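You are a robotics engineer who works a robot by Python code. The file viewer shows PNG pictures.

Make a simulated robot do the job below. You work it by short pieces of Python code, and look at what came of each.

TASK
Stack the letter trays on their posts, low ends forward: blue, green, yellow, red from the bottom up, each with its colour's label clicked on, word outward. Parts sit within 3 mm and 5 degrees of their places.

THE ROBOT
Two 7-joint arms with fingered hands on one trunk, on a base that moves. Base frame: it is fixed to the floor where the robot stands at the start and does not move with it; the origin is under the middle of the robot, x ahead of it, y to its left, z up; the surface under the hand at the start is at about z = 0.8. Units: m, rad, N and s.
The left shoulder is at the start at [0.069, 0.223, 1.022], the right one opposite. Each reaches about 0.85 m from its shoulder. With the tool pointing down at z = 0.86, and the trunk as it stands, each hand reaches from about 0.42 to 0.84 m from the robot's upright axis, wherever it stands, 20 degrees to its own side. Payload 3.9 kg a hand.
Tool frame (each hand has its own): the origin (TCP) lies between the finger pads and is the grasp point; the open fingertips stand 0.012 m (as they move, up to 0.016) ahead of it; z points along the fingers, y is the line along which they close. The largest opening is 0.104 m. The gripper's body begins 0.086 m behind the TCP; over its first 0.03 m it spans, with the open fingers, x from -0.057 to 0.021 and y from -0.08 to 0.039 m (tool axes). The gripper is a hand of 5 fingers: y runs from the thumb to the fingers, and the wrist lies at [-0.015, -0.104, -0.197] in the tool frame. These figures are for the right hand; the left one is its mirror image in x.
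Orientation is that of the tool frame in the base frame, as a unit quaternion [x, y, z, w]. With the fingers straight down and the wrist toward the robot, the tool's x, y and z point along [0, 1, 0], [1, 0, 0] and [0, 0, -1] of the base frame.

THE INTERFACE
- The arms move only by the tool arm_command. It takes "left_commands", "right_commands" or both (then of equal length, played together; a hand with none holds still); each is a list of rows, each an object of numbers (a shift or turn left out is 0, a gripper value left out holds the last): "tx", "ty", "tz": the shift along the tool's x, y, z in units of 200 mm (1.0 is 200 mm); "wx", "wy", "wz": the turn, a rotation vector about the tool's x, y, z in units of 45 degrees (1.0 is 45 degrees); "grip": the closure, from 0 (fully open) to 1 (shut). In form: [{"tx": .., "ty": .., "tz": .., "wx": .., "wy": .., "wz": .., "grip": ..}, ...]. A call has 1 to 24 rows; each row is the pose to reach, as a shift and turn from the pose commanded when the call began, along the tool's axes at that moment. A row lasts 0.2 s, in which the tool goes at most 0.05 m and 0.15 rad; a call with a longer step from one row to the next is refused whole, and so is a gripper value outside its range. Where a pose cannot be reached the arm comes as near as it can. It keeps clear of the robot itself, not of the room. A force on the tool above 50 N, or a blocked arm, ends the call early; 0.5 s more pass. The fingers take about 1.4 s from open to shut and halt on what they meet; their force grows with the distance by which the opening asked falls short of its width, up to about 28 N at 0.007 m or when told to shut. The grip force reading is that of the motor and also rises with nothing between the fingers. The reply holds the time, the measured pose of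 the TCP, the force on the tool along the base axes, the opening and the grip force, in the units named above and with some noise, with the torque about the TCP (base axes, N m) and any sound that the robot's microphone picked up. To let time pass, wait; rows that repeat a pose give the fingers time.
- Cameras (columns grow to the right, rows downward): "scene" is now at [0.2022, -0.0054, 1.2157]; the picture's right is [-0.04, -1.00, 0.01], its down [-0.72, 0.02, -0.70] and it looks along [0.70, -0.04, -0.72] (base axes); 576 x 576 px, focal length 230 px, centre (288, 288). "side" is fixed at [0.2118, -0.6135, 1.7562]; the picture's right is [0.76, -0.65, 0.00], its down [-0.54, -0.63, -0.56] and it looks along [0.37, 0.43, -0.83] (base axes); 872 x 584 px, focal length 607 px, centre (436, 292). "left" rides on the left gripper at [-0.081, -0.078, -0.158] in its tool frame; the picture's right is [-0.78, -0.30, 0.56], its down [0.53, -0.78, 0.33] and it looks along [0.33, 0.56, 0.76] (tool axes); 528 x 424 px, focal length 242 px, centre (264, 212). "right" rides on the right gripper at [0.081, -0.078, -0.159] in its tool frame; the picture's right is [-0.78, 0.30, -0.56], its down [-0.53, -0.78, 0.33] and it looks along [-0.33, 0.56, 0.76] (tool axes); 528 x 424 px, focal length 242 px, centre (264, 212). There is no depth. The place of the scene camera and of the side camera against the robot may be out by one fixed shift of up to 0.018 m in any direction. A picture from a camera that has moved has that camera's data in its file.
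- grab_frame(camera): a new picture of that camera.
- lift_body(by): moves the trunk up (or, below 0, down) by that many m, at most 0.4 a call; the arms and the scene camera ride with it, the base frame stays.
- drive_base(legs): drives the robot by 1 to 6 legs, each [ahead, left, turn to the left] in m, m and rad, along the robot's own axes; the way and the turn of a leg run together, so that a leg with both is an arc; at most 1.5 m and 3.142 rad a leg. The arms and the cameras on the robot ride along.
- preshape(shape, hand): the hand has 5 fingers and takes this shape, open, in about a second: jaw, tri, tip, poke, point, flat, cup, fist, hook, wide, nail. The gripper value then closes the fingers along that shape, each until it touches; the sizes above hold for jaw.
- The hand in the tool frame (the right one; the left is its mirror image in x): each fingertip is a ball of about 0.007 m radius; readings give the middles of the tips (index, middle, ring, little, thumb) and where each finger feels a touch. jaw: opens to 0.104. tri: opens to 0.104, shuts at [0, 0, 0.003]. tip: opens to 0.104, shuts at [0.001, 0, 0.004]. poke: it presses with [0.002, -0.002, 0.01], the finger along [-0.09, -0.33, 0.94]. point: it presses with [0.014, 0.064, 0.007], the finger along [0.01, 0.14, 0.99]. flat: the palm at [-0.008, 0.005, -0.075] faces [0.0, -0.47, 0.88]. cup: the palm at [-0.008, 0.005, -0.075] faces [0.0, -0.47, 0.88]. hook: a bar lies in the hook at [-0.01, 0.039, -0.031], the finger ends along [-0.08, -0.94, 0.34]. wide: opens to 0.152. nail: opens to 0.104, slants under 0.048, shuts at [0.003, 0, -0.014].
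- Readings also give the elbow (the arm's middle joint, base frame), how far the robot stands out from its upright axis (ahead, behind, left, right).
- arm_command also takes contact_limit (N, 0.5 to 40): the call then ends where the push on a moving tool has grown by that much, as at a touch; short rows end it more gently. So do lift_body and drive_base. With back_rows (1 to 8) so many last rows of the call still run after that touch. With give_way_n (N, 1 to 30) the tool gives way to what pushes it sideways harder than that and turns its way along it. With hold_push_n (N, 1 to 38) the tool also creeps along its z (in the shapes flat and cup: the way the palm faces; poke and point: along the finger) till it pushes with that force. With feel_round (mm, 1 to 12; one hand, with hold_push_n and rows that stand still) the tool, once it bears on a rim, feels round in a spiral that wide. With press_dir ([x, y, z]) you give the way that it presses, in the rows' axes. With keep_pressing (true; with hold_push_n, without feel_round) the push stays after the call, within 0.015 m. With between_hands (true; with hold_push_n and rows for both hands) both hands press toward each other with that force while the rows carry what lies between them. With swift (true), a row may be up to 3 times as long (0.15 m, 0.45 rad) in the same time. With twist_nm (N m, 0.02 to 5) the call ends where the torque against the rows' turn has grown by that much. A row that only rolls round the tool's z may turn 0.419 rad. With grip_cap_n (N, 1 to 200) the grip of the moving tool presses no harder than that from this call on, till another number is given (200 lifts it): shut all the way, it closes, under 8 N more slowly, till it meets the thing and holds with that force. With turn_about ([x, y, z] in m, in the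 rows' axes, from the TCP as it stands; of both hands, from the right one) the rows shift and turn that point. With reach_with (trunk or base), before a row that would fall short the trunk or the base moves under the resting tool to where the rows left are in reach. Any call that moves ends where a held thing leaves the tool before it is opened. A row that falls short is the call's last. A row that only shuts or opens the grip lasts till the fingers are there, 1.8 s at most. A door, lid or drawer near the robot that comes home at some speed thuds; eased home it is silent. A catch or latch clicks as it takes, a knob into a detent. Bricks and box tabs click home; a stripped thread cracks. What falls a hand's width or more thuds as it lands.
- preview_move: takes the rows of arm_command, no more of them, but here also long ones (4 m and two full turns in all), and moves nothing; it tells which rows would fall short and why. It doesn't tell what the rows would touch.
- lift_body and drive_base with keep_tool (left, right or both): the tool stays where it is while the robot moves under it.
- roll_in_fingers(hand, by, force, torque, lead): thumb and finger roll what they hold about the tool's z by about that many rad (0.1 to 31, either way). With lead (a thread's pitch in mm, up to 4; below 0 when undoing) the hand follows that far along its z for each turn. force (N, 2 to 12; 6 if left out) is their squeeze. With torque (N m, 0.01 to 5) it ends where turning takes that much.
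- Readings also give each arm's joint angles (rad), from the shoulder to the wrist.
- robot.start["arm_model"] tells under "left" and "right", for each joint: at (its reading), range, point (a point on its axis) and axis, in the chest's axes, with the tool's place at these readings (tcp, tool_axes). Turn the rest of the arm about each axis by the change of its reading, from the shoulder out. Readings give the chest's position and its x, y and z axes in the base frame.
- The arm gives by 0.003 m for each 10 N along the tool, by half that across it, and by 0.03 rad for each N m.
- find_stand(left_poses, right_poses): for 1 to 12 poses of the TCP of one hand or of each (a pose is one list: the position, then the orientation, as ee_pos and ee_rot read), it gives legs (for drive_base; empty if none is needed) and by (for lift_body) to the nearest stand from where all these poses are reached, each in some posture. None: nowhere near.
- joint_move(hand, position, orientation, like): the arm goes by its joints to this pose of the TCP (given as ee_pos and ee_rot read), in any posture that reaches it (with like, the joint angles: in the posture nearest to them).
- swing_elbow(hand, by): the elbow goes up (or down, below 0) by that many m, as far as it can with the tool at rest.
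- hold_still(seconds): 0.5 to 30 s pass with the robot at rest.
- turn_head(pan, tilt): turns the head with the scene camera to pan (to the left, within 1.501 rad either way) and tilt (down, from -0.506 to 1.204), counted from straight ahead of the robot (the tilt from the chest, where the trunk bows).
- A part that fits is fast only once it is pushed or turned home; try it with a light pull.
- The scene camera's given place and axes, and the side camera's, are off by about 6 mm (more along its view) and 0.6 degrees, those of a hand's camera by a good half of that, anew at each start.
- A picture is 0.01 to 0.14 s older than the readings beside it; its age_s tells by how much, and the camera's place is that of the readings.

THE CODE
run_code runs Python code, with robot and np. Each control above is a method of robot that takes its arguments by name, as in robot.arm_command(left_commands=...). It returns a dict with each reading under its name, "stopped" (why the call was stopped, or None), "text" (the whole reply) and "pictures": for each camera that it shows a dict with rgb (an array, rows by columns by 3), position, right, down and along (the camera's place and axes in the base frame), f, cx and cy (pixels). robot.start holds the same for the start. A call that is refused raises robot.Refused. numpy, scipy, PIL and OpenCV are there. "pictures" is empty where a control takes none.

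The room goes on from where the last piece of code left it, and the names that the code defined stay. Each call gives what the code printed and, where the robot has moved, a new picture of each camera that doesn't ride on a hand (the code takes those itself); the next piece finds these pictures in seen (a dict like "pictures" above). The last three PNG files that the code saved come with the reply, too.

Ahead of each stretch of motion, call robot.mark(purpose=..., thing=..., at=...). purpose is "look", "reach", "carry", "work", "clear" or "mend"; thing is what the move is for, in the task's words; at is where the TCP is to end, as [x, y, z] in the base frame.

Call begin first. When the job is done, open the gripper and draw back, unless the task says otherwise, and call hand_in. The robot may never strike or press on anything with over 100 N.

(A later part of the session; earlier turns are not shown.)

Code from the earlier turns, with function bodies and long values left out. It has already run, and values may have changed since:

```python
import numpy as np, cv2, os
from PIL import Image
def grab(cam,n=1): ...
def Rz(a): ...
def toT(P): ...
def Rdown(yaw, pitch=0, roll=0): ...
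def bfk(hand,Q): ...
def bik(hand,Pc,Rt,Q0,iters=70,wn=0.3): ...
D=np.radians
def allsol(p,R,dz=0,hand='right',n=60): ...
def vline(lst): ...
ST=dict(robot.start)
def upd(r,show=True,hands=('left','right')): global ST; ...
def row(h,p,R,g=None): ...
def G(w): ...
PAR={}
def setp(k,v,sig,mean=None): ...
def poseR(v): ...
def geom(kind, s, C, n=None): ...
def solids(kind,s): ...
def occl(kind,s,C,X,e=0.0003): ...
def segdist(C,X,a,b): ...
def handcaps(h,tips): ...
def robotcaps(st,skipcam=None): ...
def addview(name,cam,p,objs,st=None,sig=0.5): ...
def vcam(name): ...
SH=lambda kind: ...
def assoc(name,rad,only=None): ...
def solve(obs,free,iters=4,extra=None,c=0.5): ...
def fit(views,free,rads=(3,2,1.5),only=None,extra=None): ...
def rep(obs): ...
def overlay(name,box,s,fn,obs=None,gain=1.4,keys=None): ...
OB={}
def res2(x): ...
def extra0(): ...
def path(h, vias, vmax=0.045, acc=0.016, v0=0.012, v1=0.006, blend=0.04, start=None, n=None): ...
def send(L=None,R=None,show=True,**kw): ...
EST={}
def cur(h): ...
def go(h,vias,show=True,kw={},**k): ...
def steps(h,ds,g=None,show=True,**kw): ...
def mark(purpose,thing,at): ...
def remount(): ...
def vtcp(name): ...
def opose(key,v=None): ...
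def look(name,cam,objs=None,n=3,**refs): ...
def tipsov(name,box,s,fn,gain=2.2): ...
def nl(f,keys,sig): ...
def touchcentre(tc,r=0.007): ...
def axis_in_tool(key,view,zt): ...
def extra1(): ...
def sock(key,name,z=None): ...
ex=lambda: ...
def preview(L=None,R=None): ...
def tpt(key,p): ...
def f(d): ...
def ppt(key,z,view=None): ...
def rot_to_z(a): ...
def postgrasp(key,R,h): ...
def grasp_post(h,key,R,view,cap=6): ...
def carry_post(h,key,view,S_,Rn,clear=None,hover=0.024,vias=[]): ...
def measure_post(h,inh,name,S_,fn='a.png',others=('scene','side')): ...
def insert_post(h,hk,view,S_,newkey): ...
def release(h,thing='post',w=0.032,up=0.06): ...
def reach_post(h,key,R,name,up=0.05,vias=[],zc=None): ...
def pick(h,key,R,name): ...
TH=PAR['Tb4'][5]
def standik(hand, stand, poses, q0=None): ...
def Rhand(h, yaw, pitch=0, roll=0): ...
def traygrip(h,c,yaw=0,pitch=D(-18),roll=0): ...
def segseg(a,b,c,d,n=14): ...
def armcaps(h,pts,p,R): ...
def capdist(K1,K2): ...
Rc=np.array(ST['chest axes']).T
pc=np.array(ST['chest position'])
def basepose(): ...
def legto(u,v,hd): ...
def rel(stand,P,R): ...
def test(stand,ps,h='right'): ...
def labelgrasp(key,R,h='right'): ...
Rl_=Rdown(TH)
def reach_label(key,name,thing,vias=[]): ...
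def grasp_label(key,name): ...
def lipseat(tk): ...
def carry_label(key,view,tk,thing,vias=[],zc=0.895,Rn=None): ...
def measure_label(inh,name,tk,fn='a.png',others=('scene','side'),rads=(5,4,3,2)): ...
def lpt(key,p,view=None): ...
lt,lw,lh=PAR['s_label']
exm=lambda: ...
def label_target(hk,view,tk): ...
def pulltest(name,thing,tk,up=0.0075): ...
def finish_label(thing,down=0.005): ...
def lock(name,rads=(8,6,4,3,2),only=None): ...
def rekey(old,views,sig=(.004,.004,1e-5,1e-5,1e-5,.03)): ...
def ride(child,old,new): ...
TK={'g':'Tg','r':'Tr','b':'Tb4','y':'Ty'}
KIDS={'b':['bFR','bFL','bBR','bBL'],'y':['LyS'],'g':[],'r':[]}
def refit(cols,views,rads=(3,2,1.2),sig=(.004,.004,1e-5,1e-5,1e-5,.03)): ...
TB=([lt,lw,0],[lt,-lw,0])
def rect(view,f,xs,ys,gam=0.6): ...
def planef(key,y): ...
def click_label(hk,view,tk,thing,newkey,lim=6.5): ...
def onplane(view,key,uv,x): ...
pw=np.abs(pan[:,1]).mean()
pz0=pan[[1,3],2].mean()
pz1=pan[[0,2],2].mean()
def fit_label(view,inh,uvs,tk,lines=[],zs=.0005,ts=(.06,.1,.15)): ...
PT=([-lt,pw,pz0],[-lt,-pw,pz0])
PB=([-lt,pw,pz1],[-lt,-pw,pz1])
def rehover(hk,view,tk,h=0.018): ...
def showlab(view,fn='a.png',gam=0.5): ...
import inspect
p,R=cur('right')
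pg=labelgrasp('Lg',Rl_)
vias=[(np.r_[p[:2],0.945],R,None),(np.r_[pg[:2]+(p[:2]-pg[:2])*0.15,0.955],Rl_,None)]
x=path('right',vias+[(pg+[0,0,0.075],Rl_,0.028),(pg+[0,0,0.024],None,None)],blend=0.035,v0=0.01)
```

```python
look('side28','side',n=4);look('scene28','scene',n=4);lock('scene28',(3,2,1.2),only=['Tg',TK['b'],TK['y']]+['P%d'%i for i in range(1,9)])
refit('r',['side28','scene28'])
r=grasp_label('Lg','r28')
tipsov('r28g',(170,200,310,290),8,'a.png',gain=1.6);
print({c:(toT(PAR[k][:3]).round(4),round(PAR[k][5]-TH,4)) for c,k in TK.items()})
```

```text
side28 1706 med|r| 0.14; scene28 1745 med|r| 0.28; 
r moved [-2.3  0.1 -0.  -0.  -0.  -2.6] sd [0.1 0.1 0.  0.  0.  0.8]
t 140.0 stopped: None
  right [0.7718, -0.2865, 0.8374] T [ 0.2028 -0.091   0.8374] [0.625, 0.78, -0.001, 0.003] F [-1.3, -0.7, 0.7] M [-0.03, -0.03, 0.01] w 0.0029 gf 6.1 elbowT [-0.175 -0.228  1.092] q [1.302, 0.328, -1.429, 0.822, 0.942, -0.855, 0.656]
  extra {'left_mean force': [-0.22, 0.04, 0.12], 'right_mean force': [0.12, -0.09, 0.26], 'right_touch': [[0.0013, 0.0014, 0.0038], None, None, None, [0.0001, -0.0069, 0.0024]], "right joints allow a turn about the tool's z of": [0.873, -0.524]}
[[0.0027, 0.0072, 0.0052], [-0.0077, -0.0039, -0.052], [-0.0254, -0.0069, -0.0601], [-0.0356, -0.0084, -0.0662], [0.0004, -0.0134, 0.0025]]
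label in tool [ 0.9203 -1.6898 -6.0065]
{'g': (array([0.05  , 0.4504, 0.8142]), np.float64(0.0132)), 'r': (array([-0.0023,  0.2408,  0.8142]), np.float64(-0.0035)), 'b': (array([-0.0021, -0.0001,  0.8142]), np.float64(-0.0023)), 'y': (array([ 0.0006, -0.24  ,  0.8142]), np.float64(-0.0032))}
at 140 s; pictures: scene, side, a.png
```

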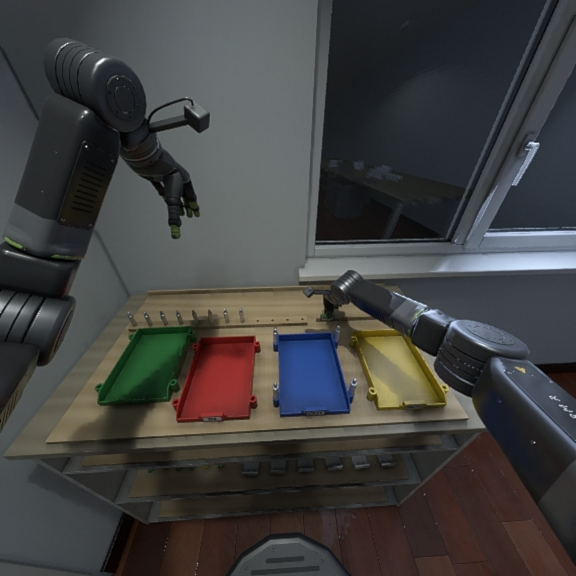

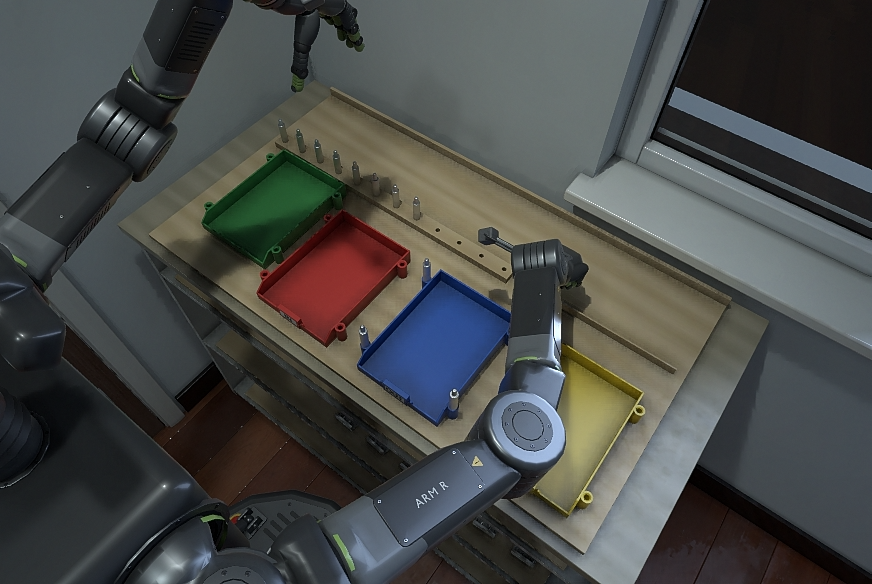

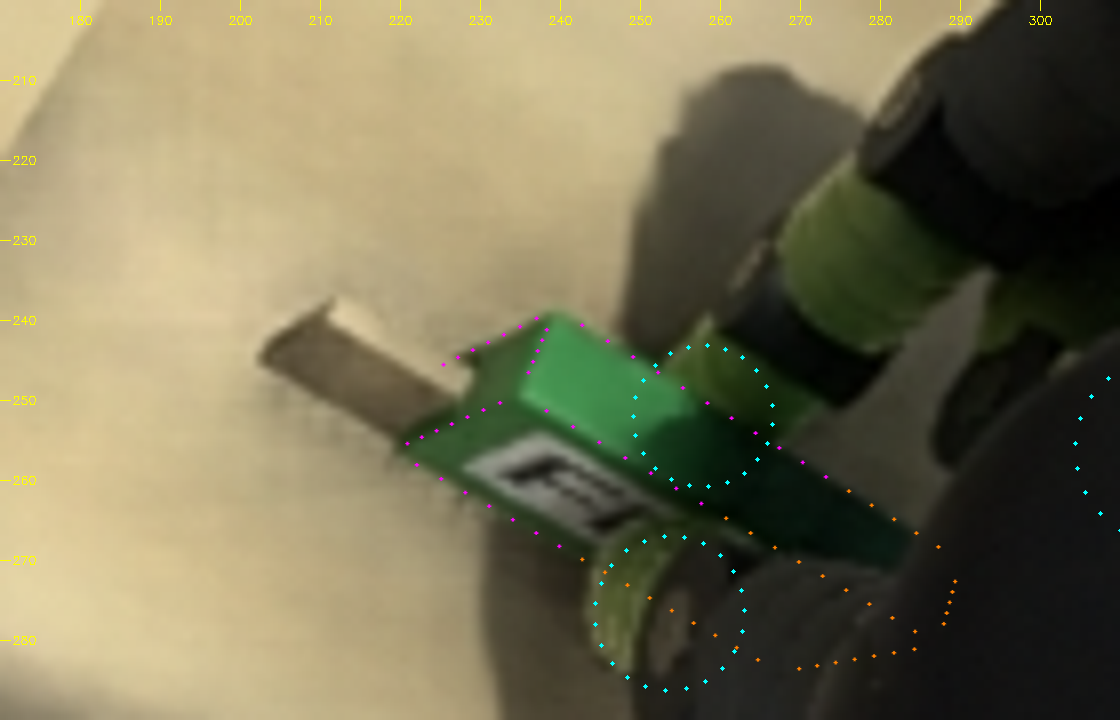

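```python
cam=vcam('scene28')
for z in (0.15,0.25,0.3,0.35):
    d=cam['right']*(285-288)/230+cam['down']*(533-288)/230+cam['along'];X=cam['position']+d*(z-cam['position'][2])/d[2];print(z,toT(X))
b,h0=basepose();print(toT(np.r_[b,0]),h0-TH)
cg=np.r_[toT(PAR['Tg'][:3])[:2],0.8142]
lab=(-0.0665,0.449,0.84,Rdown(0.013))
res=[]
for u in (-.53,-.49,-.46):
  for v in (.16,.2,.24,.28,.32):
    for hd in (0,.15,.3,.45):
      for roll in (0,-15):
        st=(u,v,hd,0)
        gr=traygrip('right',cg,0.013,D(-16),D(roll));gl=traygrip('left',cg,0.013,D(-16),D(roll))
        up=lambda g:(g[0],g[1],g[2]+0.11,g[3])
        Q,m,pts=standik('right',st,[lab,gr,up(gr)]);Q2,m2,pts2=standik('left',st,[gl,up(gl)])
        res.append((min(m.min(),m2.min()),st,roll,m.round(2),m2.round(2),pts2[:,:,1].max().round(3)))
res.sort(key=lambda a:-a[0])
for a in res[:30]: print(a)
```

```text
0.15 [-0.2292  0.083   0.15  ]
0.25 [-0.2418  0.0826  0.25  ]
0.3 [-0.2481  0.0824  0.3   ]
0.35 [-0.2543  0.0822  0.35  ]
[-0.4983  0.0842  0.    ] -0.006418360919152016
(np.float64(0.5045797169719959), (-0.53, 0.32, 0.15, 0), 0, array([0.5 , 0.56, 0.6 ]), array([0.55, 0.52]), np.float64(0.654))
(np.float64(0.5045797169719959), (-0.53, 0.32, 0.15, 0), -15, array([0.5 , 0.7 , 0.73]), array([0.82, 0.74]), np.float64(0.714))
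(np.float64(0.4664601015868819), (-0.53, 0.28, 0.3, 0), -15, array([0.47, 0.81, 0.83]), array([0.59, 0.65]), np.float64(0.652))
(np.float64(0.46037751186203635), (-0.53, 0.32, 0.3, 0), -15, array([0.46, 0.93, 0.83]), array([0.55, 0.6 ]), np.float64(0.677))
(np.float64(0.4417343518306749), (-0.49, 0.32, 0.15, 0), 0, array([0.44, 0.67, 0.69]), array([0.7 , 0.57]), np.float64(0.704))
(np.float64(0.4417343518306749), (-0.49, 0.32, 0.15, 0), -15, array([0.44, 0.76, 0.79]), array([0.93, 0.77]), np.float64(0.746))
(np.float64(0.4340899058352836), (-0.53, 0.24, 0.3, 0), -15, array([0.43, 0.69, 0.72]), array([0.62, 0.66]), np.float64(0.623))
(np.float64(0.4133483236719091), (-0.49, 0.28, 0.3, 0), 0, array([0.41, 0.79, 0.72]), array([0.53, 0.5 ]), np.float64(0.636))
(np.float64(0.4133483236719091), (-0.49, 0.28, 0.3, 0), -15, array([0.41, 0.86, 0.82]), array([0.76, 0.72]), np.float64(0.693))
(np.float64(0.4108472058634127), (-0.49, 0.24, 0.3, 0), 0, array([0.41, 0.66, 0.7 ]), array([0.48, 0.47]), np.float64(0.61))
(np.float64(0.4108472058634127), (-0.49, 0.24, 0.3, 0), -15, array([0.41, 0.74, 0.77]), array([0.8, 0.7]), np.float64(0.666))
(np.float64(0.40857391566630485), (-0.49, 0.2, 0.45, 0), -15, array([0.41, 0.84, 0.81]), array([0.53, 0.6 ]), np.float64(0.6))
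(np.float64(0.4016956942510681), (-0.49, 0.32, 0.3, 0), 0, array([0.4 , 0.86, 0.71]), array([0.49, 0.53]), np.float64(0.662))
(np.float64(0.4016956942510681), (-0.49, 0.32, 0.3, 0), -15, array([0.4 , 0.97, 0.82]), array([0.7 , 0.74]), np.float64(0.718))
(np.float64(0.39886013487058647), (-0.46, 0.32, 0.15, 0), 0, array([0.4 , 0.73, 0.71]), array([0.73, 0.6 ]), np.float64(0.73))
(np.float64(0.39886013487058647), (-0.46, 0.32, 0.15, 0), -15, array([0.4 , 0.8 , 0.82]), array([0.95, 0.79]), np.float64(0.765))
(np.float64(0.392514023834831), (-0.49, 0.24, 0.45, 0), -15, array([0.39, 0.96, 0.81]), array([0.52, 0.58]), np.float64(0.625))
(np.float64(0.3897253083288639), (-0.53, 0.28, 0.15, 0), 0, array([0.39, 0.42, 0.47]), array([0.49, 0.49]), np.float64(0.628))
(np.float64(0.3897253083288639), (-0.53, 0.28, 0.15, 0), -15, array([0.39, 0.58, 0.61]), array([0.87, 0.72]), np.float64(0.69))
(np.float64(0.3819381126159481), (-0.46, 0.24, 0.3, 0), 0, array([0.38, 0.71, 0.73]), array([0.63, 0.51]), np.float64(0.645))
(np.float64(0.3819381126159481), (-0.46, 0.24, 0.3, 0), -15, array([0.38, 0.77, 0.79]), array([0.87, 0.72]), np.float64(0.69))
(np.float64(0.37760234347083627), (-0.49, 0.28, 0.15, 0), 0, array([0.38, 0.55, 0.58]), array([0.67, 0.55]), np.float64(0.68))
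(np.float64(0.37760234347083627), (-0.49, 0.28, 0.15, 0), -15, array([0.38, 0.65, 0.68]), array([0.92, 0.75]), np.float64(0.722))
(np.float64(0.3758967932470827), (-0.46, 0.28, 0.3, 0), 0, array([0.38, 0.83, 0.73]), array([0.66, 0.54]), np.float64(0.674))
(np.float64(0.3758967932470827), (-0.46, 0.28, 0.3, 0), -15, array([0.38, 0.89, 0.81]), array([0.86, 0.75]), np.float64(0.717))
(np.float64(0.37510940367376744), (-0.49, 0.28, 0.45, 0), -15, array([0.38, 0.9 , 0.81]), array([0.49, 0.54]), np.float64(0.655))
(np.float64(0.37490348205696344), (-0.46, 0.2, 0.45, 0), -15, array([0.37, 0.85, 0.8 ]), array([0.68, 0.66]), np.float64(0.625))
(np.float64(0.3640504096904613), (-0.46, 0.32, 0.3, 0), 0, array([0.36, 0.87, 0.73]), array([0.63, 0.56]), np.float64(0.698))
(np.float64(0.3640504096904613), (-0.46, 0.32, 0.3, 0), -15, array([0.36, 0.85, 0.77]), array([0.8 , 0.77]), np.float64(0.741))
(np.float64(0.3597756126311231), (-0.46, 0.24, 0.45, 0), 0, array([0.36, 0.89, 0.75]), array([0.38, 0.46]), np.float64(0.602))
at 140 s; pictures: none, as the robot has not moved
```

```python
def capsT(h,stand,pose,q0=None):
    Q,m,pts=standik(h,stand,[pose],q0);return Q[0],m[0],pts[0],armcaps(h,pts[0],np.array(pose[:3]),pose[3])
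for st in [(-.5,.2,.3,0),(-.5,.2,.4,0),(-.5,.18,.35,0),(-.5,.22,.3,0),(-.5,.22,.35,0),(-.52,.22,.3,0),(-.52,.24,.25,0),(-.48,.18,.35,0)]:
  for roll in (-8,-15):
    gr=traygrip('right',cg,0.013,D(-16),D(roll));gl=traygrip('left',cg,0.013,D(-16),D(roll))
    q1,m1,p1,K1=capsT('right',st,lab);q1u,m1u,p1u,K1u=capsT('right',st,(lab[0],lab[1],0.95,lab[3]))
    q2,m2,p2,K2=capsT('left',st,(gl[0],gl[1],1.08,gl[3]));q3,m3,p3,K3=capsT('left',st,gl);q4,m4,p4,K4=capsT('right',st,gr)
    print(st,roll,'m lab %.2f up %.2f Lpre %.2f L %.2f R %.2f'%(m1,m1u,m2,m3,m4),'elbL',p2[3].round(3),p3[3].round(3),'elbR',p1[3].round(3),p4[3].round(3),'clear %.3f %.3f %.3f'%(capdist(K1,K2),capdist(K1u,K2),capdist(K3,K4)))
print(q1,q2,q3,q4)
```

```text
(-0.5, 0.2, 0.3, 0) -8 m lab 0.30 up 0.30 Lpre 0.37 L 0.60 R 0.57 elbL [-0.265  0.58   1.233] [-0.269  0.576  1.1  ] elbR [-0.134  0.136  1.088] [-0.103  0.054  1.094] clear 0.150 0.082 0.043
(-0.5, 0.2, 0.3, 0) -15 m lab 0.30 up 0.30 Lpre 0.48 L 0.79 R 0.60 elbL [-0.285  0.614  1.223] [-0.293  0.608  1.092] elbR [-0.134  0.136  1.088] [-0.102  0.041  1.093] clear 0.145 0.081 0.041
(-0.5, 0.2, 0.4, 0) -8 m lab 0.41 up 0.41 Lpre 0.09 L 0.09 R 0.72 elbL [-0.257  0.499  1.242] [-0.257  0.499  1.117] elbR [-0.109  0.142  1.097] [-0.08   0.043  1.095] clear 0.119 0.031 0.043
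(-0.5, 0.2, 0.4, 0) -15 m lab 0.41 up 0.41 Lpre 0.45 L 0.58 R 0.76 elbL [-0.288  0.58   1.227] [-0.294  0.573  1.096] elbR [-0.109  0.142  1.097] [-0.079  0.033  1.094] clear 0.145 0.081 0.041
(-0.5, 0.18, 0.35, 0) -8 m lab 0.29 up 0.30 Lpre 0.31 L 0.31 R 0.58 elbL [-0.261  0.527  1.236] [-0.262  0.523  1.108] elbR [-0.132  0.136  1.088] [-0.095  0.05   1.095] clear 0.125 0.045 0.043
(-0.5, 0.18, 0.35, 0) -15 m lab 0.29 up 0.30 Lpre 0.45 L 0.67 R 0.61 elbL [-0.288  0.58   1.225] [-0.294  0.573  1.095] elbR [-0.132  0.136  1.088] [-0.093  0.038  1.093] clear 0.145 0.081 0.041
(-0.5, 0.22, 0.3, 0) -8 m lab 0.36 up 0.36 Lpre 0.39 L 0.66 R 0.63 elbL [-0.264  0.599  1.233] [-0.269  0.595  1.099] elbR [-0.124  0.138  1.092] [-0.1    0.052  1.094] clear 0.150 0.085 0.043
(-0.5, 0.22, 0.3, 0) -15 m lab 0.36 up 0.36 Lpre 0.50 L 0.78 R 0.67 elbL [-0.283  0.631  1.223] [-0.291  0.625  1.091] elbR [-0.124  0.138  1.092] [-0.099  0.04   1.093] clear 0.145 0.081 0.041
(-0.5, 0.22, 0.35, 0) -8 m lab 0.41 up 0.41 Lpre 0.37 L 0.52 R 0.71 elbL [-0.265  0.577  1.234] [-0.269  0.573  1.102] elbR [-0.112  0.142  1.097] [-0.089  0.047  1.094] clear 0.148 0.080 0.043
(-0.5, 0.22, 0.35, 0) -15 m lab 0.41 up 0.41 Lpre 0.49 L 0.68 R 0.74 elbL [-0.285  0.616  1.224] [-0.293  0.61   1.092] elbR [-0.112  0.142  1.097] [-0.088  0.036  1.093] clear 0.145 0.081 0.041
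(-0.52, 0.22, 0.3, 0) -8 m lab 0.37 up 0.37 Lpre 0.34 L 0.37 R 0.60 elbL [-0.264  0.557  1.235] [-0.267  0.553  1.106] elbR [-0.144  0.135  1.088] [-0.121  0.064  1.095] clear 0.138 0.065 0.043
(-0.52, 0.22, 0.3, 0) -15 m lab 0.37 up 0.37 Lpre 0.48 L 0.69 R 0.64 elbL [-0.287  0.606  1.225] [-0.293  0.6    1.094] elbR [-0.144  0.135  1.088] [-0.12   0.049  1.094] clear 0.145 0.081 0.041
(-0.52, 0.24, 0.25, 0) -8 m lab 0.37 up 0.38 Lpre 0.39 L 0.61 R 0.58 elbL [-0.264  0.603  1.232] [-0.268  0.599  1.1  ] elbR [-0.148  0.134  1.086] [-0.13   0.07   1.095] clear 0.150 0.085 0.043
(-0.52, 0.24, 0.25, 0) -15 m lab 0.37 up 0.38 Lpre 0.51 L 0.77 R 0.63 elbL [-0.282  0.638  1.223] [-0.289  0.633  1.092] elbR [-0.148  0.134  1.086] [-0.129  0.054  1.093] clear 0.145 0.081 0.041
(-0.48, 0.18, 0.35, 0) -8 m lab 0.28 up 0.28 Lpre 0.36 L 0.63 R 0.61 elbL [-0.265  0.573  1.234] [-0.269  0.568  1.1  ] elbR [-0.113  0.14   1.091] [-0.074  0.041  1.093] clear 0.146 0.076 0.043
(-0.48, 0.18, 0.35, 0) -15 m lab 0.28 up 0.28 Lpre 0.47 L 0.79 R 0.64 elbL [-0.287  0.605  1.224] [-0.294  0.598  1.092] elbR [-0.113  0.14   1.091] [-0.072  0.031  1.092] clear 0.145 0.081 0.041
[ 1.3341 -0.1222 -1.7081  1.321   0.7082 -1.5861  1.866 ] [ 1.7348  0.4008 -1.4033  0.8996  1.8617 -1.5327 -1.4889] [ 1.3014  0.3885 -1.349   0.8823  1.6522 -1.2179 -1.6341] [ 1.3251  0.2348 -1.5191  1.2363  1.1791 -1.0536 -0.3029]
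at 140 s; pictures: none, as the robot has not moved
```

```python
def traygrip(h,c,yaw=0,pitch=D(-14),roll=D(-10),depth=0.0135,du=-0.004):
    R=Rz(yaw)@Rhand(h,np.pi/2,pitch,roll);sg=-1 if h=='right' else 1
    p=np.array(c)+Rz(yaw)@np.array([du,sg*0.0836,0.0336-depth])-R@np.array([0,0,0.0035]);return (*p,R)
SB=(-.5,.21,.33,0)
gr=traygrip('right',cg,0.013);gl=traygrip('left',cg,0.013)
for h,ps in (('right',[lab,gr]),('left',[(gl[0],gl[1],1.08,gl[3]),gl])):
    Q,m,pts=standik(h,SB,ps);print(h,m,pts[:,3])
print(gr[3].round(2))
for tp in ([0.006,0.022,0.004],[-0.011,0.022,0.004],[-0.027,0.022,0],[-0.042,.024,-.014],[0,-.022,.003]): print((np.array(gr[:3])+gr[3]@tp-cg).round(4))
p,R=vtcp('r28g');EST['right']=(p,R);inh=R.T@(PAR['Lg'][:3]-p)
pR,RR=rel(SB,(lab[0],lab[1],0.945),lab[3]);pL,RL=rel(SB,(gl[0],gl[1]-0.005,1.07),gl[3])
xr=path('right',[(np.r_[p[:2],0.95],R,None),(pR,RR,None)],v0=0.005,blend=0.045,vmax=0.04)
xl=path('left',[(pL,RL,0.036)],n=len(xr))
if len(xl)>len(xr): xr=path('right',[(np.r_[p[:2],0.95],R,None),(pR,RR,None)],v0=0.005,blend=0.045,vmax=0.04,n=len(xl))
print(len(xr),len(xl));print([toT(a[0]).round(3).tolist() for a in xr])
print(preview(L=[a[:2] for a in xl],R=[a[:2] for a in xr])[:600])
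print(legto(*SB[:3]))
```

```text
right [0.3614 0.6799] [[-0.1209  0.139   1.0931]
 [-0.0941  0.0385  1.0903]]
left [0.3979 0.5978] [[-0.2713  0.5902  1.2285]
 [-0.2761  0.583   1.0955]]
[[-0.98 -0.01  0.18]
 [-0.05  0.97 -0.24]
 [-0.17 -0.24 -0.96]]
[-0.009  -0.0627  0.0133]
[ 0.0077 -0.0618  0.0162]
[ 0.0228 -0.06    0.0227]
[ 0.035  -0.0539  0.0381]
[-0.0027 -0.1049  0.0259]
18 18
[[0.202, -0.091, 0.845], [0.202, -0.091, 0.858], [0.202, -0.091, 0.877], [0.202, -0.091, 0.901], [0.199, -0.087, 0.931], [0.183, -0.068, 0.948], [0.163, -0.044, 0.949], [0.143, -0.02, 0.949], [0.123, 0.005, 0.948], [0.103, 0.029, 0.948], [0.083, 0.053, 0.947], [0.064, 0.077, 0.947], [0.044, 0.101, 0.946], [0.027, 0.122, 0.946], [0.013, 0.139, 0.946], [0.002, 0.152, 0.945], [-0.006, 0.161, 0.945], [-0.01, 0.167, 0.945]]
every row is in reach
left fingertips at the last pose, as now bent (base frame): [[0.615, -0.071, 1.053], [0.632, -0.074, 1.055], [0.648, -0.078, 1.061], [0.659, -0.082, 1.083], [0.633, 0.041, 1.083]]
right fingertips at the last pose, as now bent (base frame): [[0.515, -0.079, 0.939], [0.503, -0.088, 0.996], [0.498, -0.105, 1.004], [0.496, -0.115, 1.01], [0.495, -0.079, 0.941]]
[0.018678454438269383, 0.12500246547211982, 0.336418360919152]
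at 140 s; pictures: scene, side
```

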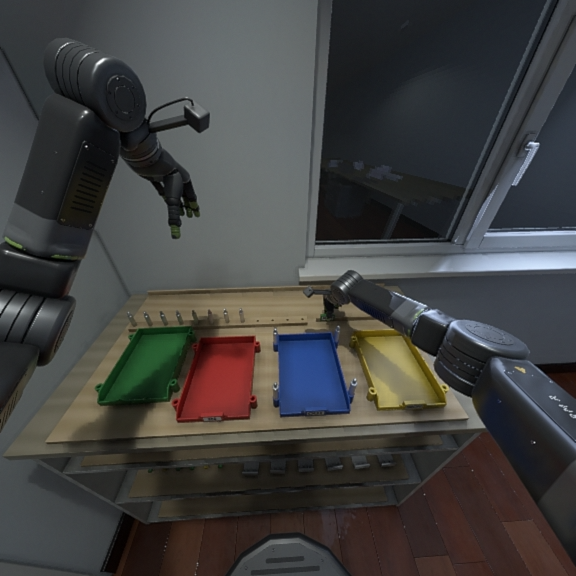

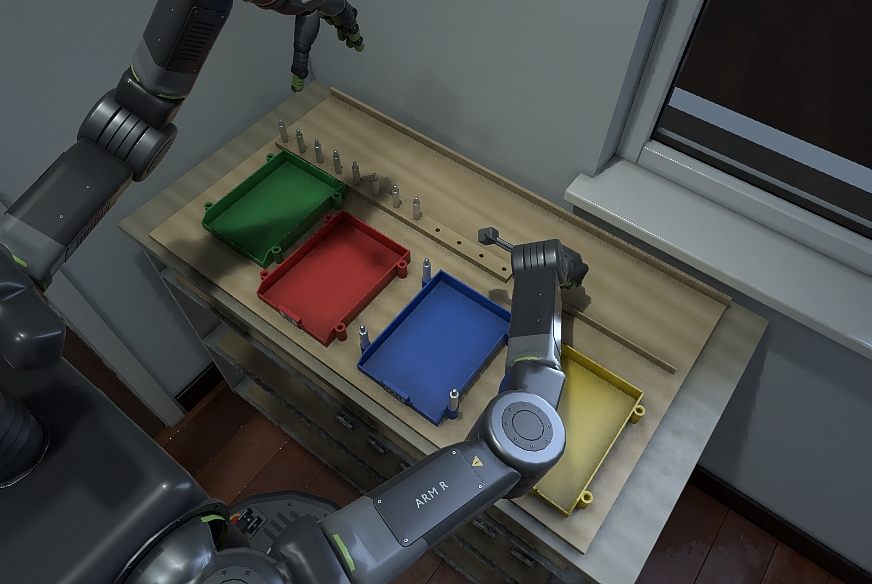

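```python
mark('carry','green label',lipseat('Tg')-Rdown(PAR['Tg'][5])@inh)
r=send(L=xl,R=xr);OB.pop('Lg')
b,h0=basepose();print(toT(np.r_[b,0]),h0-TH)
def after(stand,P):
    b,h0=basepose();return np.array([stand[0],stand[1],0])+Rz(stand[2])@Rz(h0).T@(np.array(P)-np.r_[b,0])
print('left elbow after',after(SB,ST['left_elbow']),'right elbow',after(SB,ST['right_elbow']),ST['stands out'])
Image.fromarray(np.clip(grab('right',2)['rgb'],0,255).astype(np.uint8)).save('a.png')
```

```text
t 145.0 stopped: None
  left [0.6257, -0.0168, 1.0716] T [0.1183 0.2039 1.0716] [0.987, -0.062, 0.092, -0.117] F [-0.2, 0.0, 0.6] M [0.04, 0.02, 0.0] w 0.0377 gf 0.0 elbowT [-0.152  0.352  1.179] q [1.55, 0.19, -0.833, 0.73, 1.354, -1.787, -1.452]
  right [0.5081, -0.0794, 0.9437] T [-0.01    0.1681  0.9437] [0.745, 0.667, 0.003, 0.001] F [0.0, -0.4, 0.4] M [0.0, 0.0, 0.01] w 0.0013 gf 6.2 elbowT [-0.159 -0.113  1.127] q [1.424, -0.024, -1.496, 1.497, 0.742, -1.778, 1.742]
  extra {'right_touch': [[0.0006, 0.002, 0.0049], None, None, None, [0.0001, -0.007, 0.0033]], "left joints allow a turn about the tool's z of": [0.175, -2.094], "right joints allow a turn about the tool's z of": [1.047, -2.618]}
[-0.4971  0.0849  0.    ] -0.006418360919152016
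left elbow after [-0.2626  0.5755  1.1786] right elbow [-0.1158  0.1344  1.1274] [0.665, 0.368, 0.349, 0.278]
at 145 s; pictures: scene, side, a.png
```

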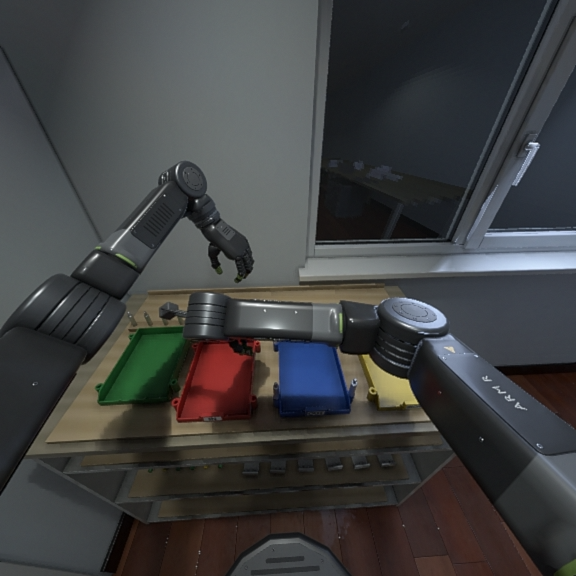

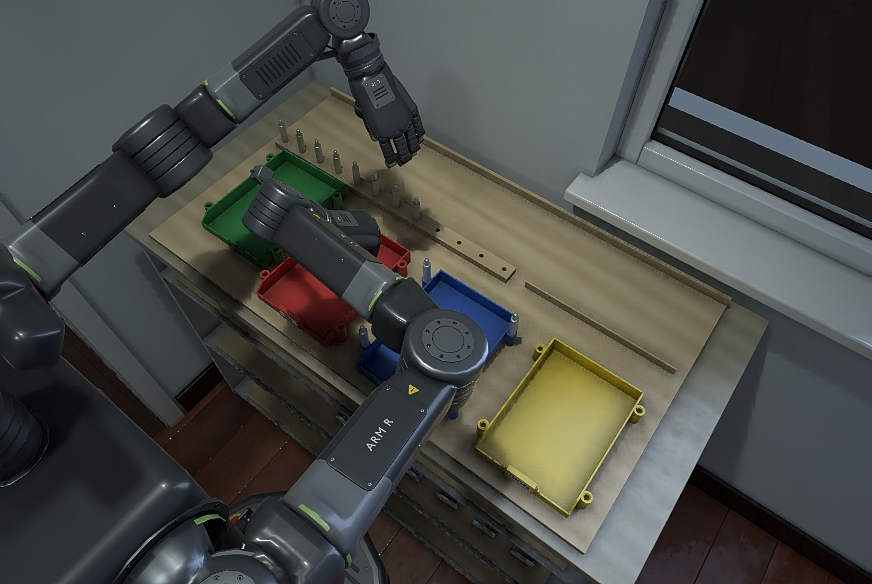

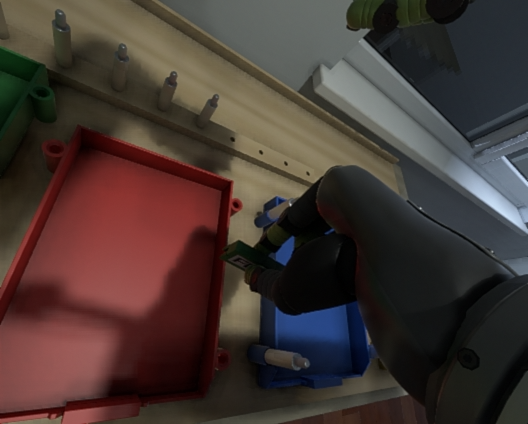

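```python
look('l29','left',n=3);look('r29','right',n=3);lock('r29',(5,3,2,1.5))
Image.fromarray(overlay('l29',(0,0,528,424),2,None)).save('b.png')
r=upd(robot.drive_base(legs=[legto(*SB[:3])]));EST.clear()
b,h0=basepose();print(toT(np.r_[b,0]),h0-TH)
look('r30','right',n=3);obs=lock('r30',(8,5,3,2,1.5));rep(obs);print(PAR['v_r30']*1000,(vtcp('r30')[0]-cur('right')[0])*1000)
overlay('r30',(0,0,528,424),2,'a.png');
```

```text
t 147.0 stopped: None
  left [0.4768, 0.287, 1.0731] T [0.0384 0.5326 1.0731] [0.983, 0.108, 0.071, -0.131] F [-0.3, 0.2, 0.2] M [-0.02, 0.0, 0.0] w 0.0377 gf 0.1 elbowT [-0.262  0.582  1.176] q [1.548, 0.192, -0.833, 0.737, 1.354, -1.787, -1.449]
  right [0.3872, 0.1876, 0.941] T [-0.0705  0.4549  0.941 ] [0.62, 0.785, 0.002, 0.002] F [-0.2, -1.0, 0.6] M [0.01, -0.02, 0.02] w 0.002 gf 6.1 elbowT [-0.112  0.141  1.126] q [1.424, -0.024, -1.496, 1.497, 0.742, -1.778, 1.74]
  extra {'right_touch': [[0.0006, 0.002, 0.0047], None, None, None, [0.0014, -0.0072, 0.0027]]}
[-0.5026  0.2109  0.    ] 0.33791864538581046
r30 671 med|r| 0.21; 
[-2.2531 -1.6377 -0.9991 -0.7097  0.8112 -1.2447] [-0.5356  1.1948  1.9963]
at 147 s; pictures: scene, side, b.png, a.png
```

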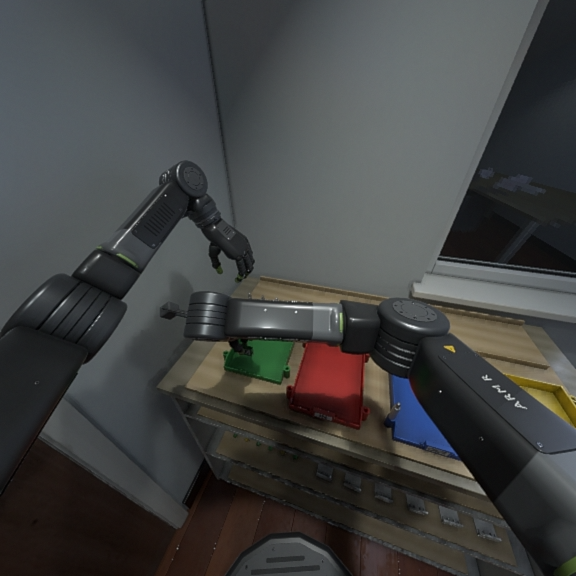

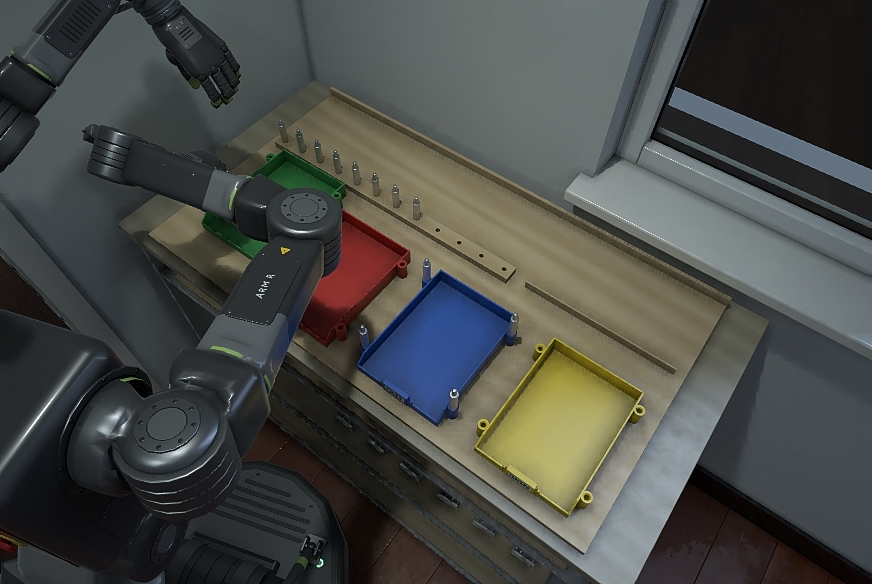

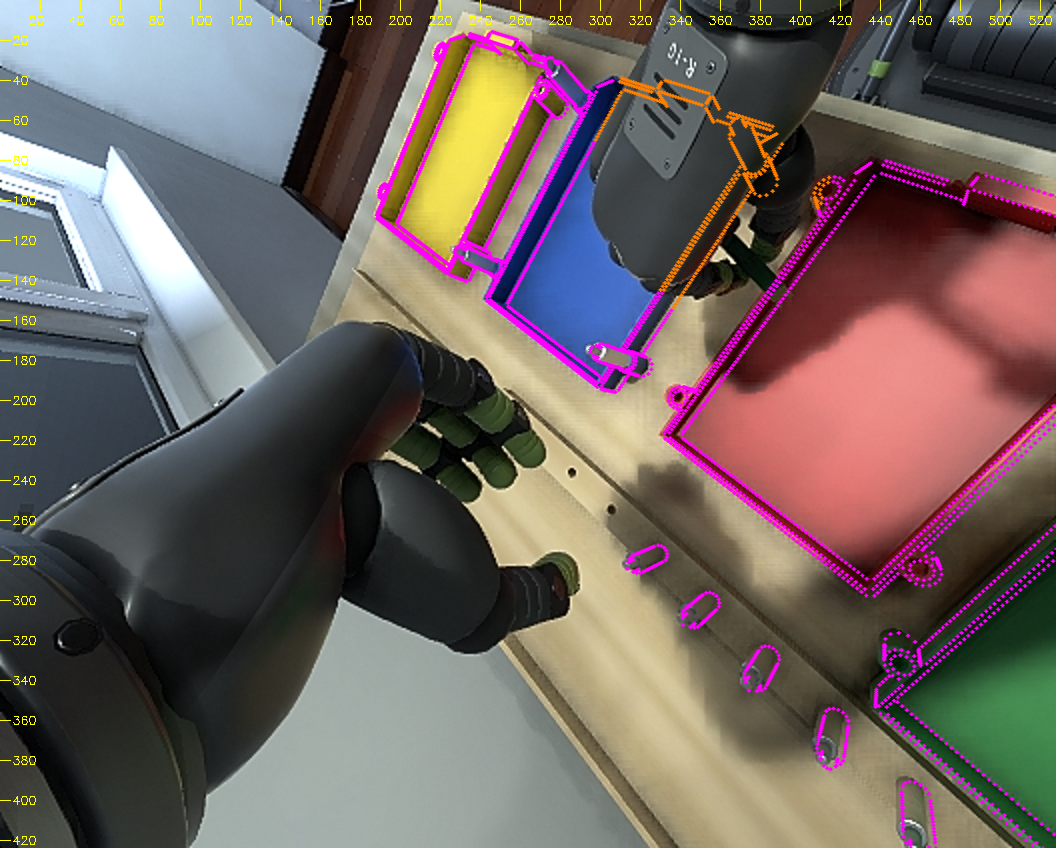

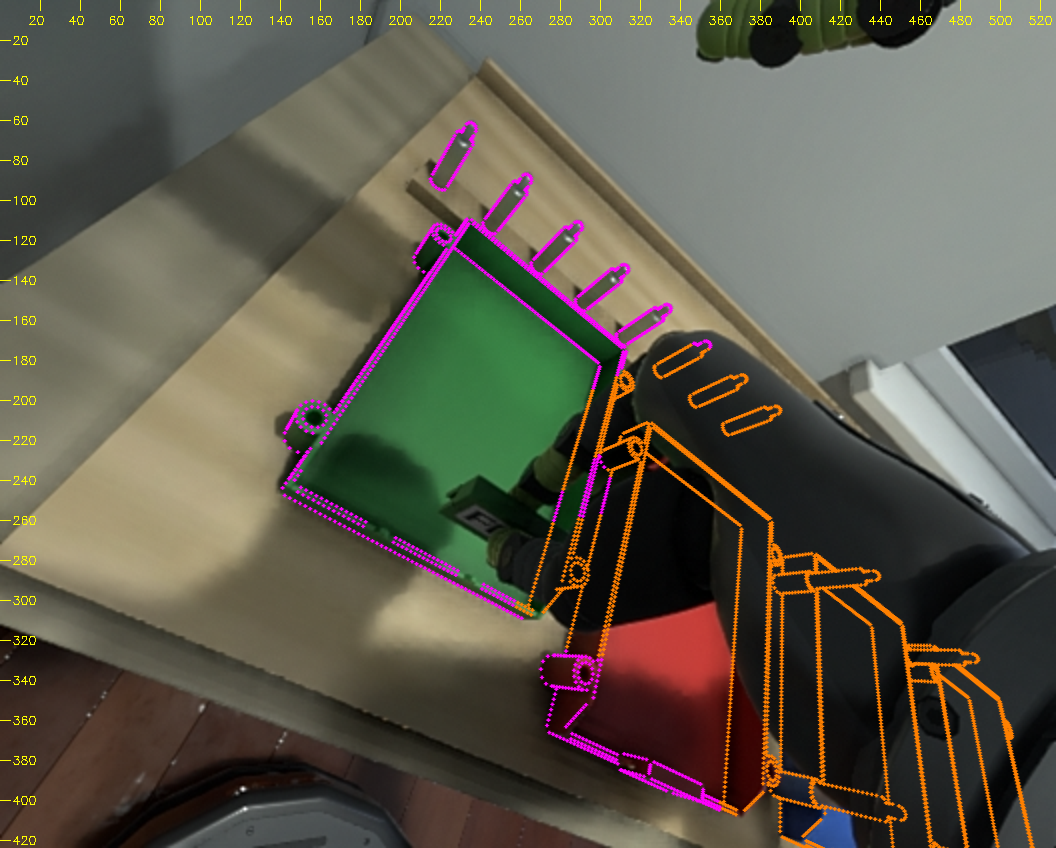

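```python
EST['right']=vtcp('r30');Rn=Rdown(PAR['Tg'][5]);tgt=lipseat('Tg')-Rn@inh
x=path('right',[(tgt+[0,0,0.05],Rn,None),(tgt+[0,0,0.023],None,None)],v0=0.01,blend=0.02)
r=send(R=x)
look('r31','right',n=4);obs=lock('r31',(4,2,1.5));rep(obs);print('off',(vtcp('r31')[0]-tgt)*1000)
showlab('r31');overlay('r31',(100,150,330,330),5,'b.png',gain=1.6);
print(lt,lw,lh,pw,pz0,pz1,TB,PT,PB)
```

```text
t 148.5 stopped: None
  right [0.3944, 0.1788, 0.8601] T [-0.0654  0.4448  0.8601] [0.62, 0.785, 0.002, 0.002] F [0.9, -0.1, -0.4] M [0.03, 0.01, -0.03] w 0.0012 gf 5.9 elbowT [-0.12   0.127  1.083] q [1.297, -0.002, -1.6, 1.45, 0.632, -1.651, 1.784]
  extra {'right_touch': [[0.0008, 0.0016, 0.0053], None, None, None, [0.0003, -0.007, 0.0032]], "right joints allow a turn about the tool's z of": [1.047, -2.793]}
r31 707 med|r| 0.23; 
off [ 0.2828 -1.5157 21.0287]
0.0044888595145557994 0.024907030746895868 0.02696259627337873 0.020130442736043246 -0.003437997138669692 -0.019694909822867965 ([np.float64(0.0044888595145557994), np.float64(0.024907030746895868), 0], [np.float64(0.0044888595145557994), np.float64(-0.024907030746895868), 0]) ([np.float64(-0.0044888595145557994), np.float64(0.020130442736043246), np.float64(-0.003437997138669692)], [np.float64(-0.0044888595145557994), np.float64(-0.020130442736043246), np.float64(-0.003437997138669692)]) ([np.float64(-0.0044888595145557994), np.float64(0.020130442736043246), np.float64(-0.019694909822867965)], [np.float64(-0.0044888595145557994), np.float64(-0.020130442736043246), np.float64(-0.019694909822867965)])
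at 148 s; pictures: scene, side, a.png, b.png
```

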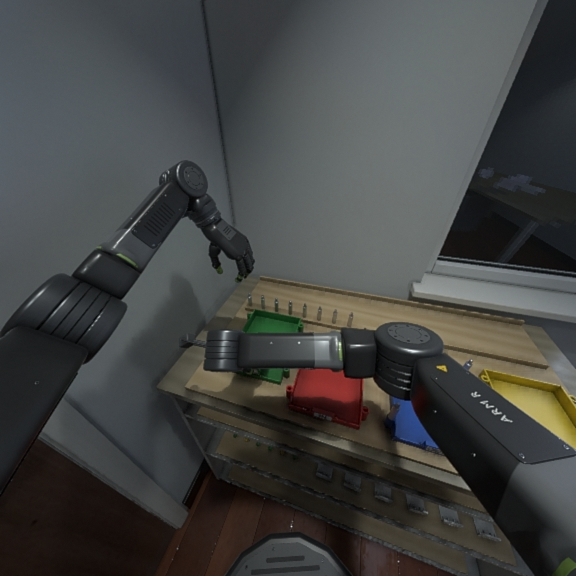

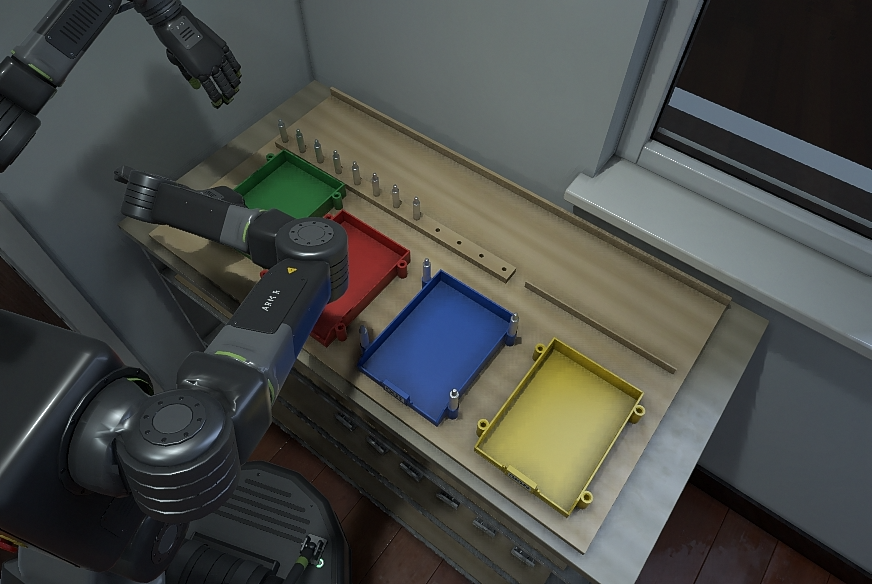

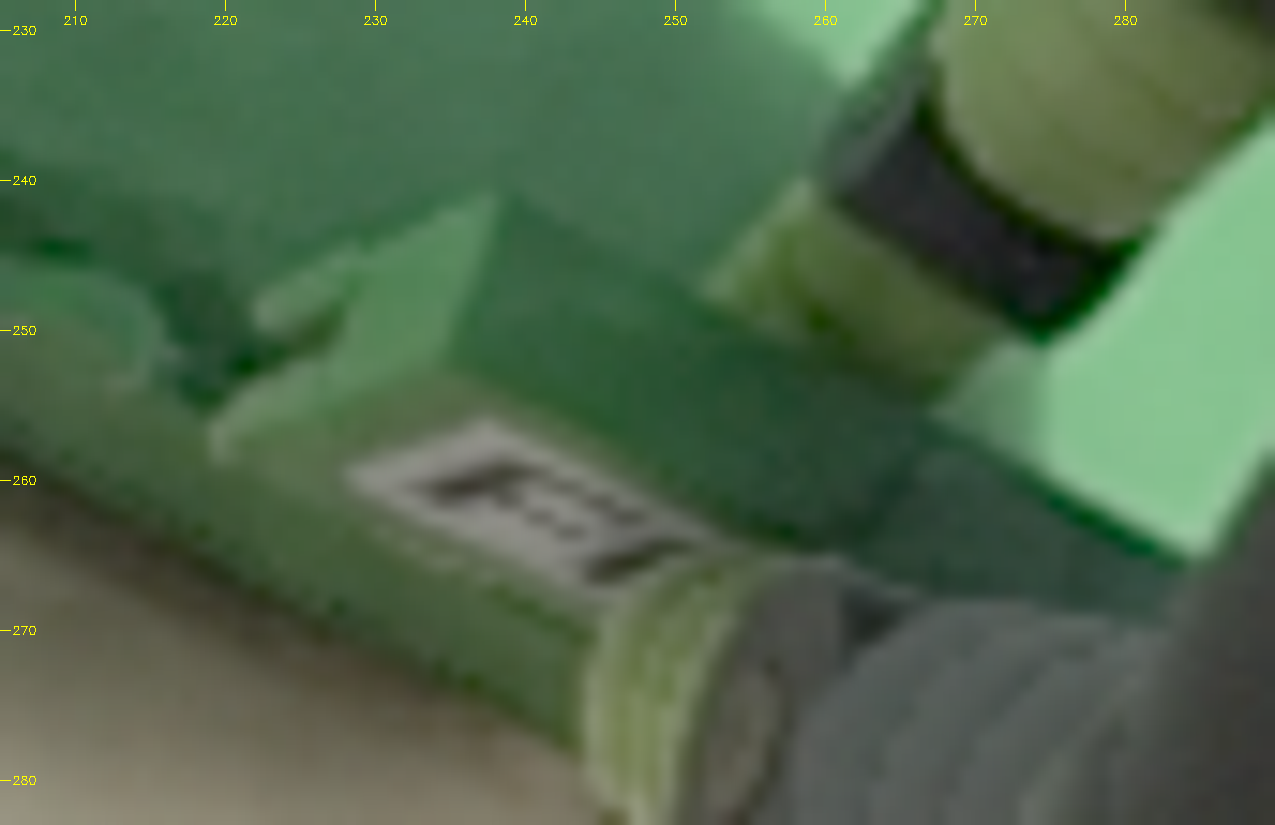

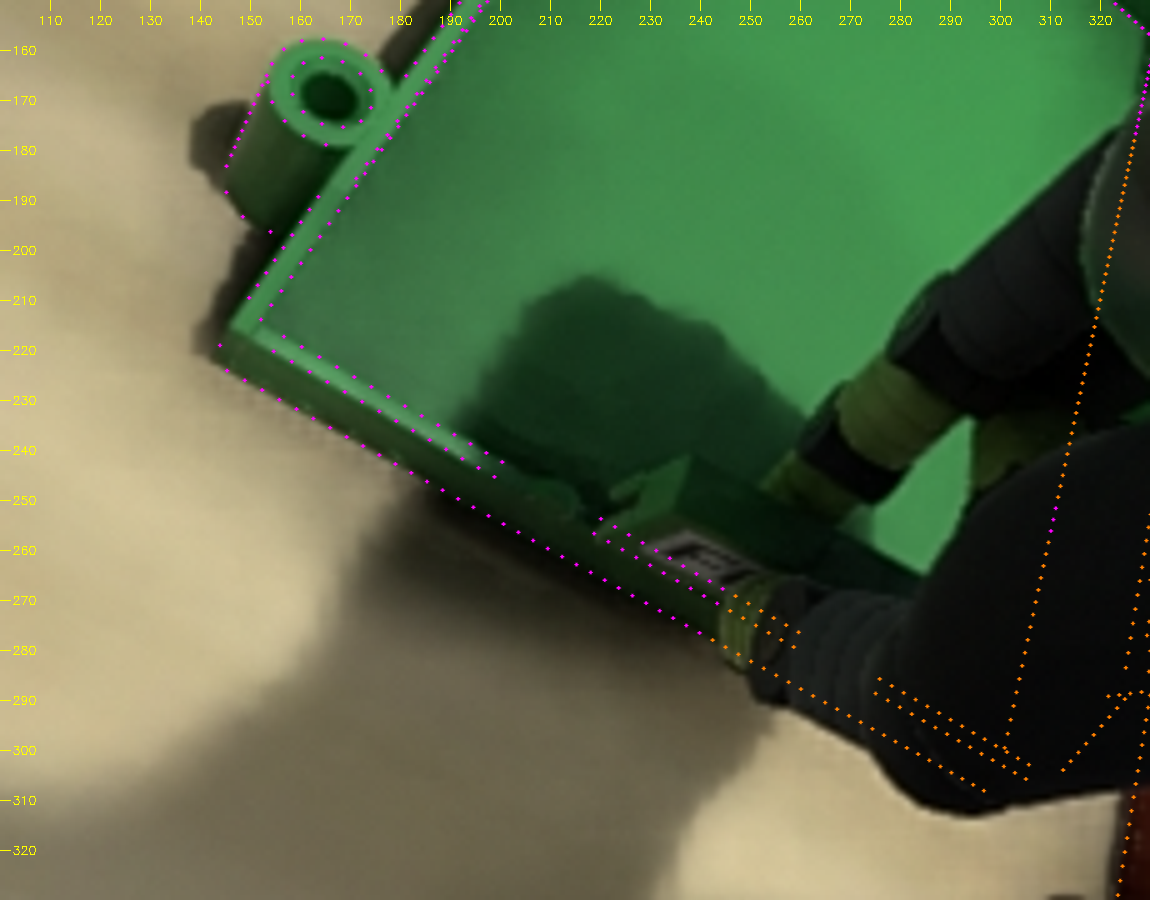

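```python
p0_=vtcp('r31')[0];obs=lock('r31',(2.5,1.5,1.2),only=['Tg']);rep(obs);print((vtcp('r31')[0]-p0_)*1000)
hk=fit_label('r31',inh,[(238.4,240.6),(234.6,252.3),(221.8,248.4),(218.6,257.3),(237.3,255.6),(227.9,259.6)],'Tg',lines=[(*TB,(276,260.7)),(*TB,(252,247.6)),(*PT,(252,263.7)),(*PB,(243,267.6))])
overlay('r31',(130,150,310,320),6,'b.png',gain=1.8,keys=['Tg']);
```

```text
r31 383 med|r| 0.25; 
[ 0.3117  0.0048 -0.328 ]
[array([0. , 0.2]), array([-0.2, -0.3]), array([0.2, 0.2]), array([-0.2,  0.3]), array([0.4, 0.2]), array([-0.4, -0.3])] [-0.4 -0.4  0.5  0.5]
slot-lip at 0.025 [-1.2557 23.6939  7.8936]
slot-lip at 0 [ 0.3549 -1.1589  7.5674]
slot-lip at -0.025 [  1.9656 -26.0116   7.2412]
axis [-0.0282 -0.0149  0.9995] yaw 0.06452642156226673 [0.272  0.1385 0.4575 6.2834 6.2447 6.207 ] in tool [ 1.1299 -2.0668  3.6   ]
at 148 s; pictures: a.png, b.png
```

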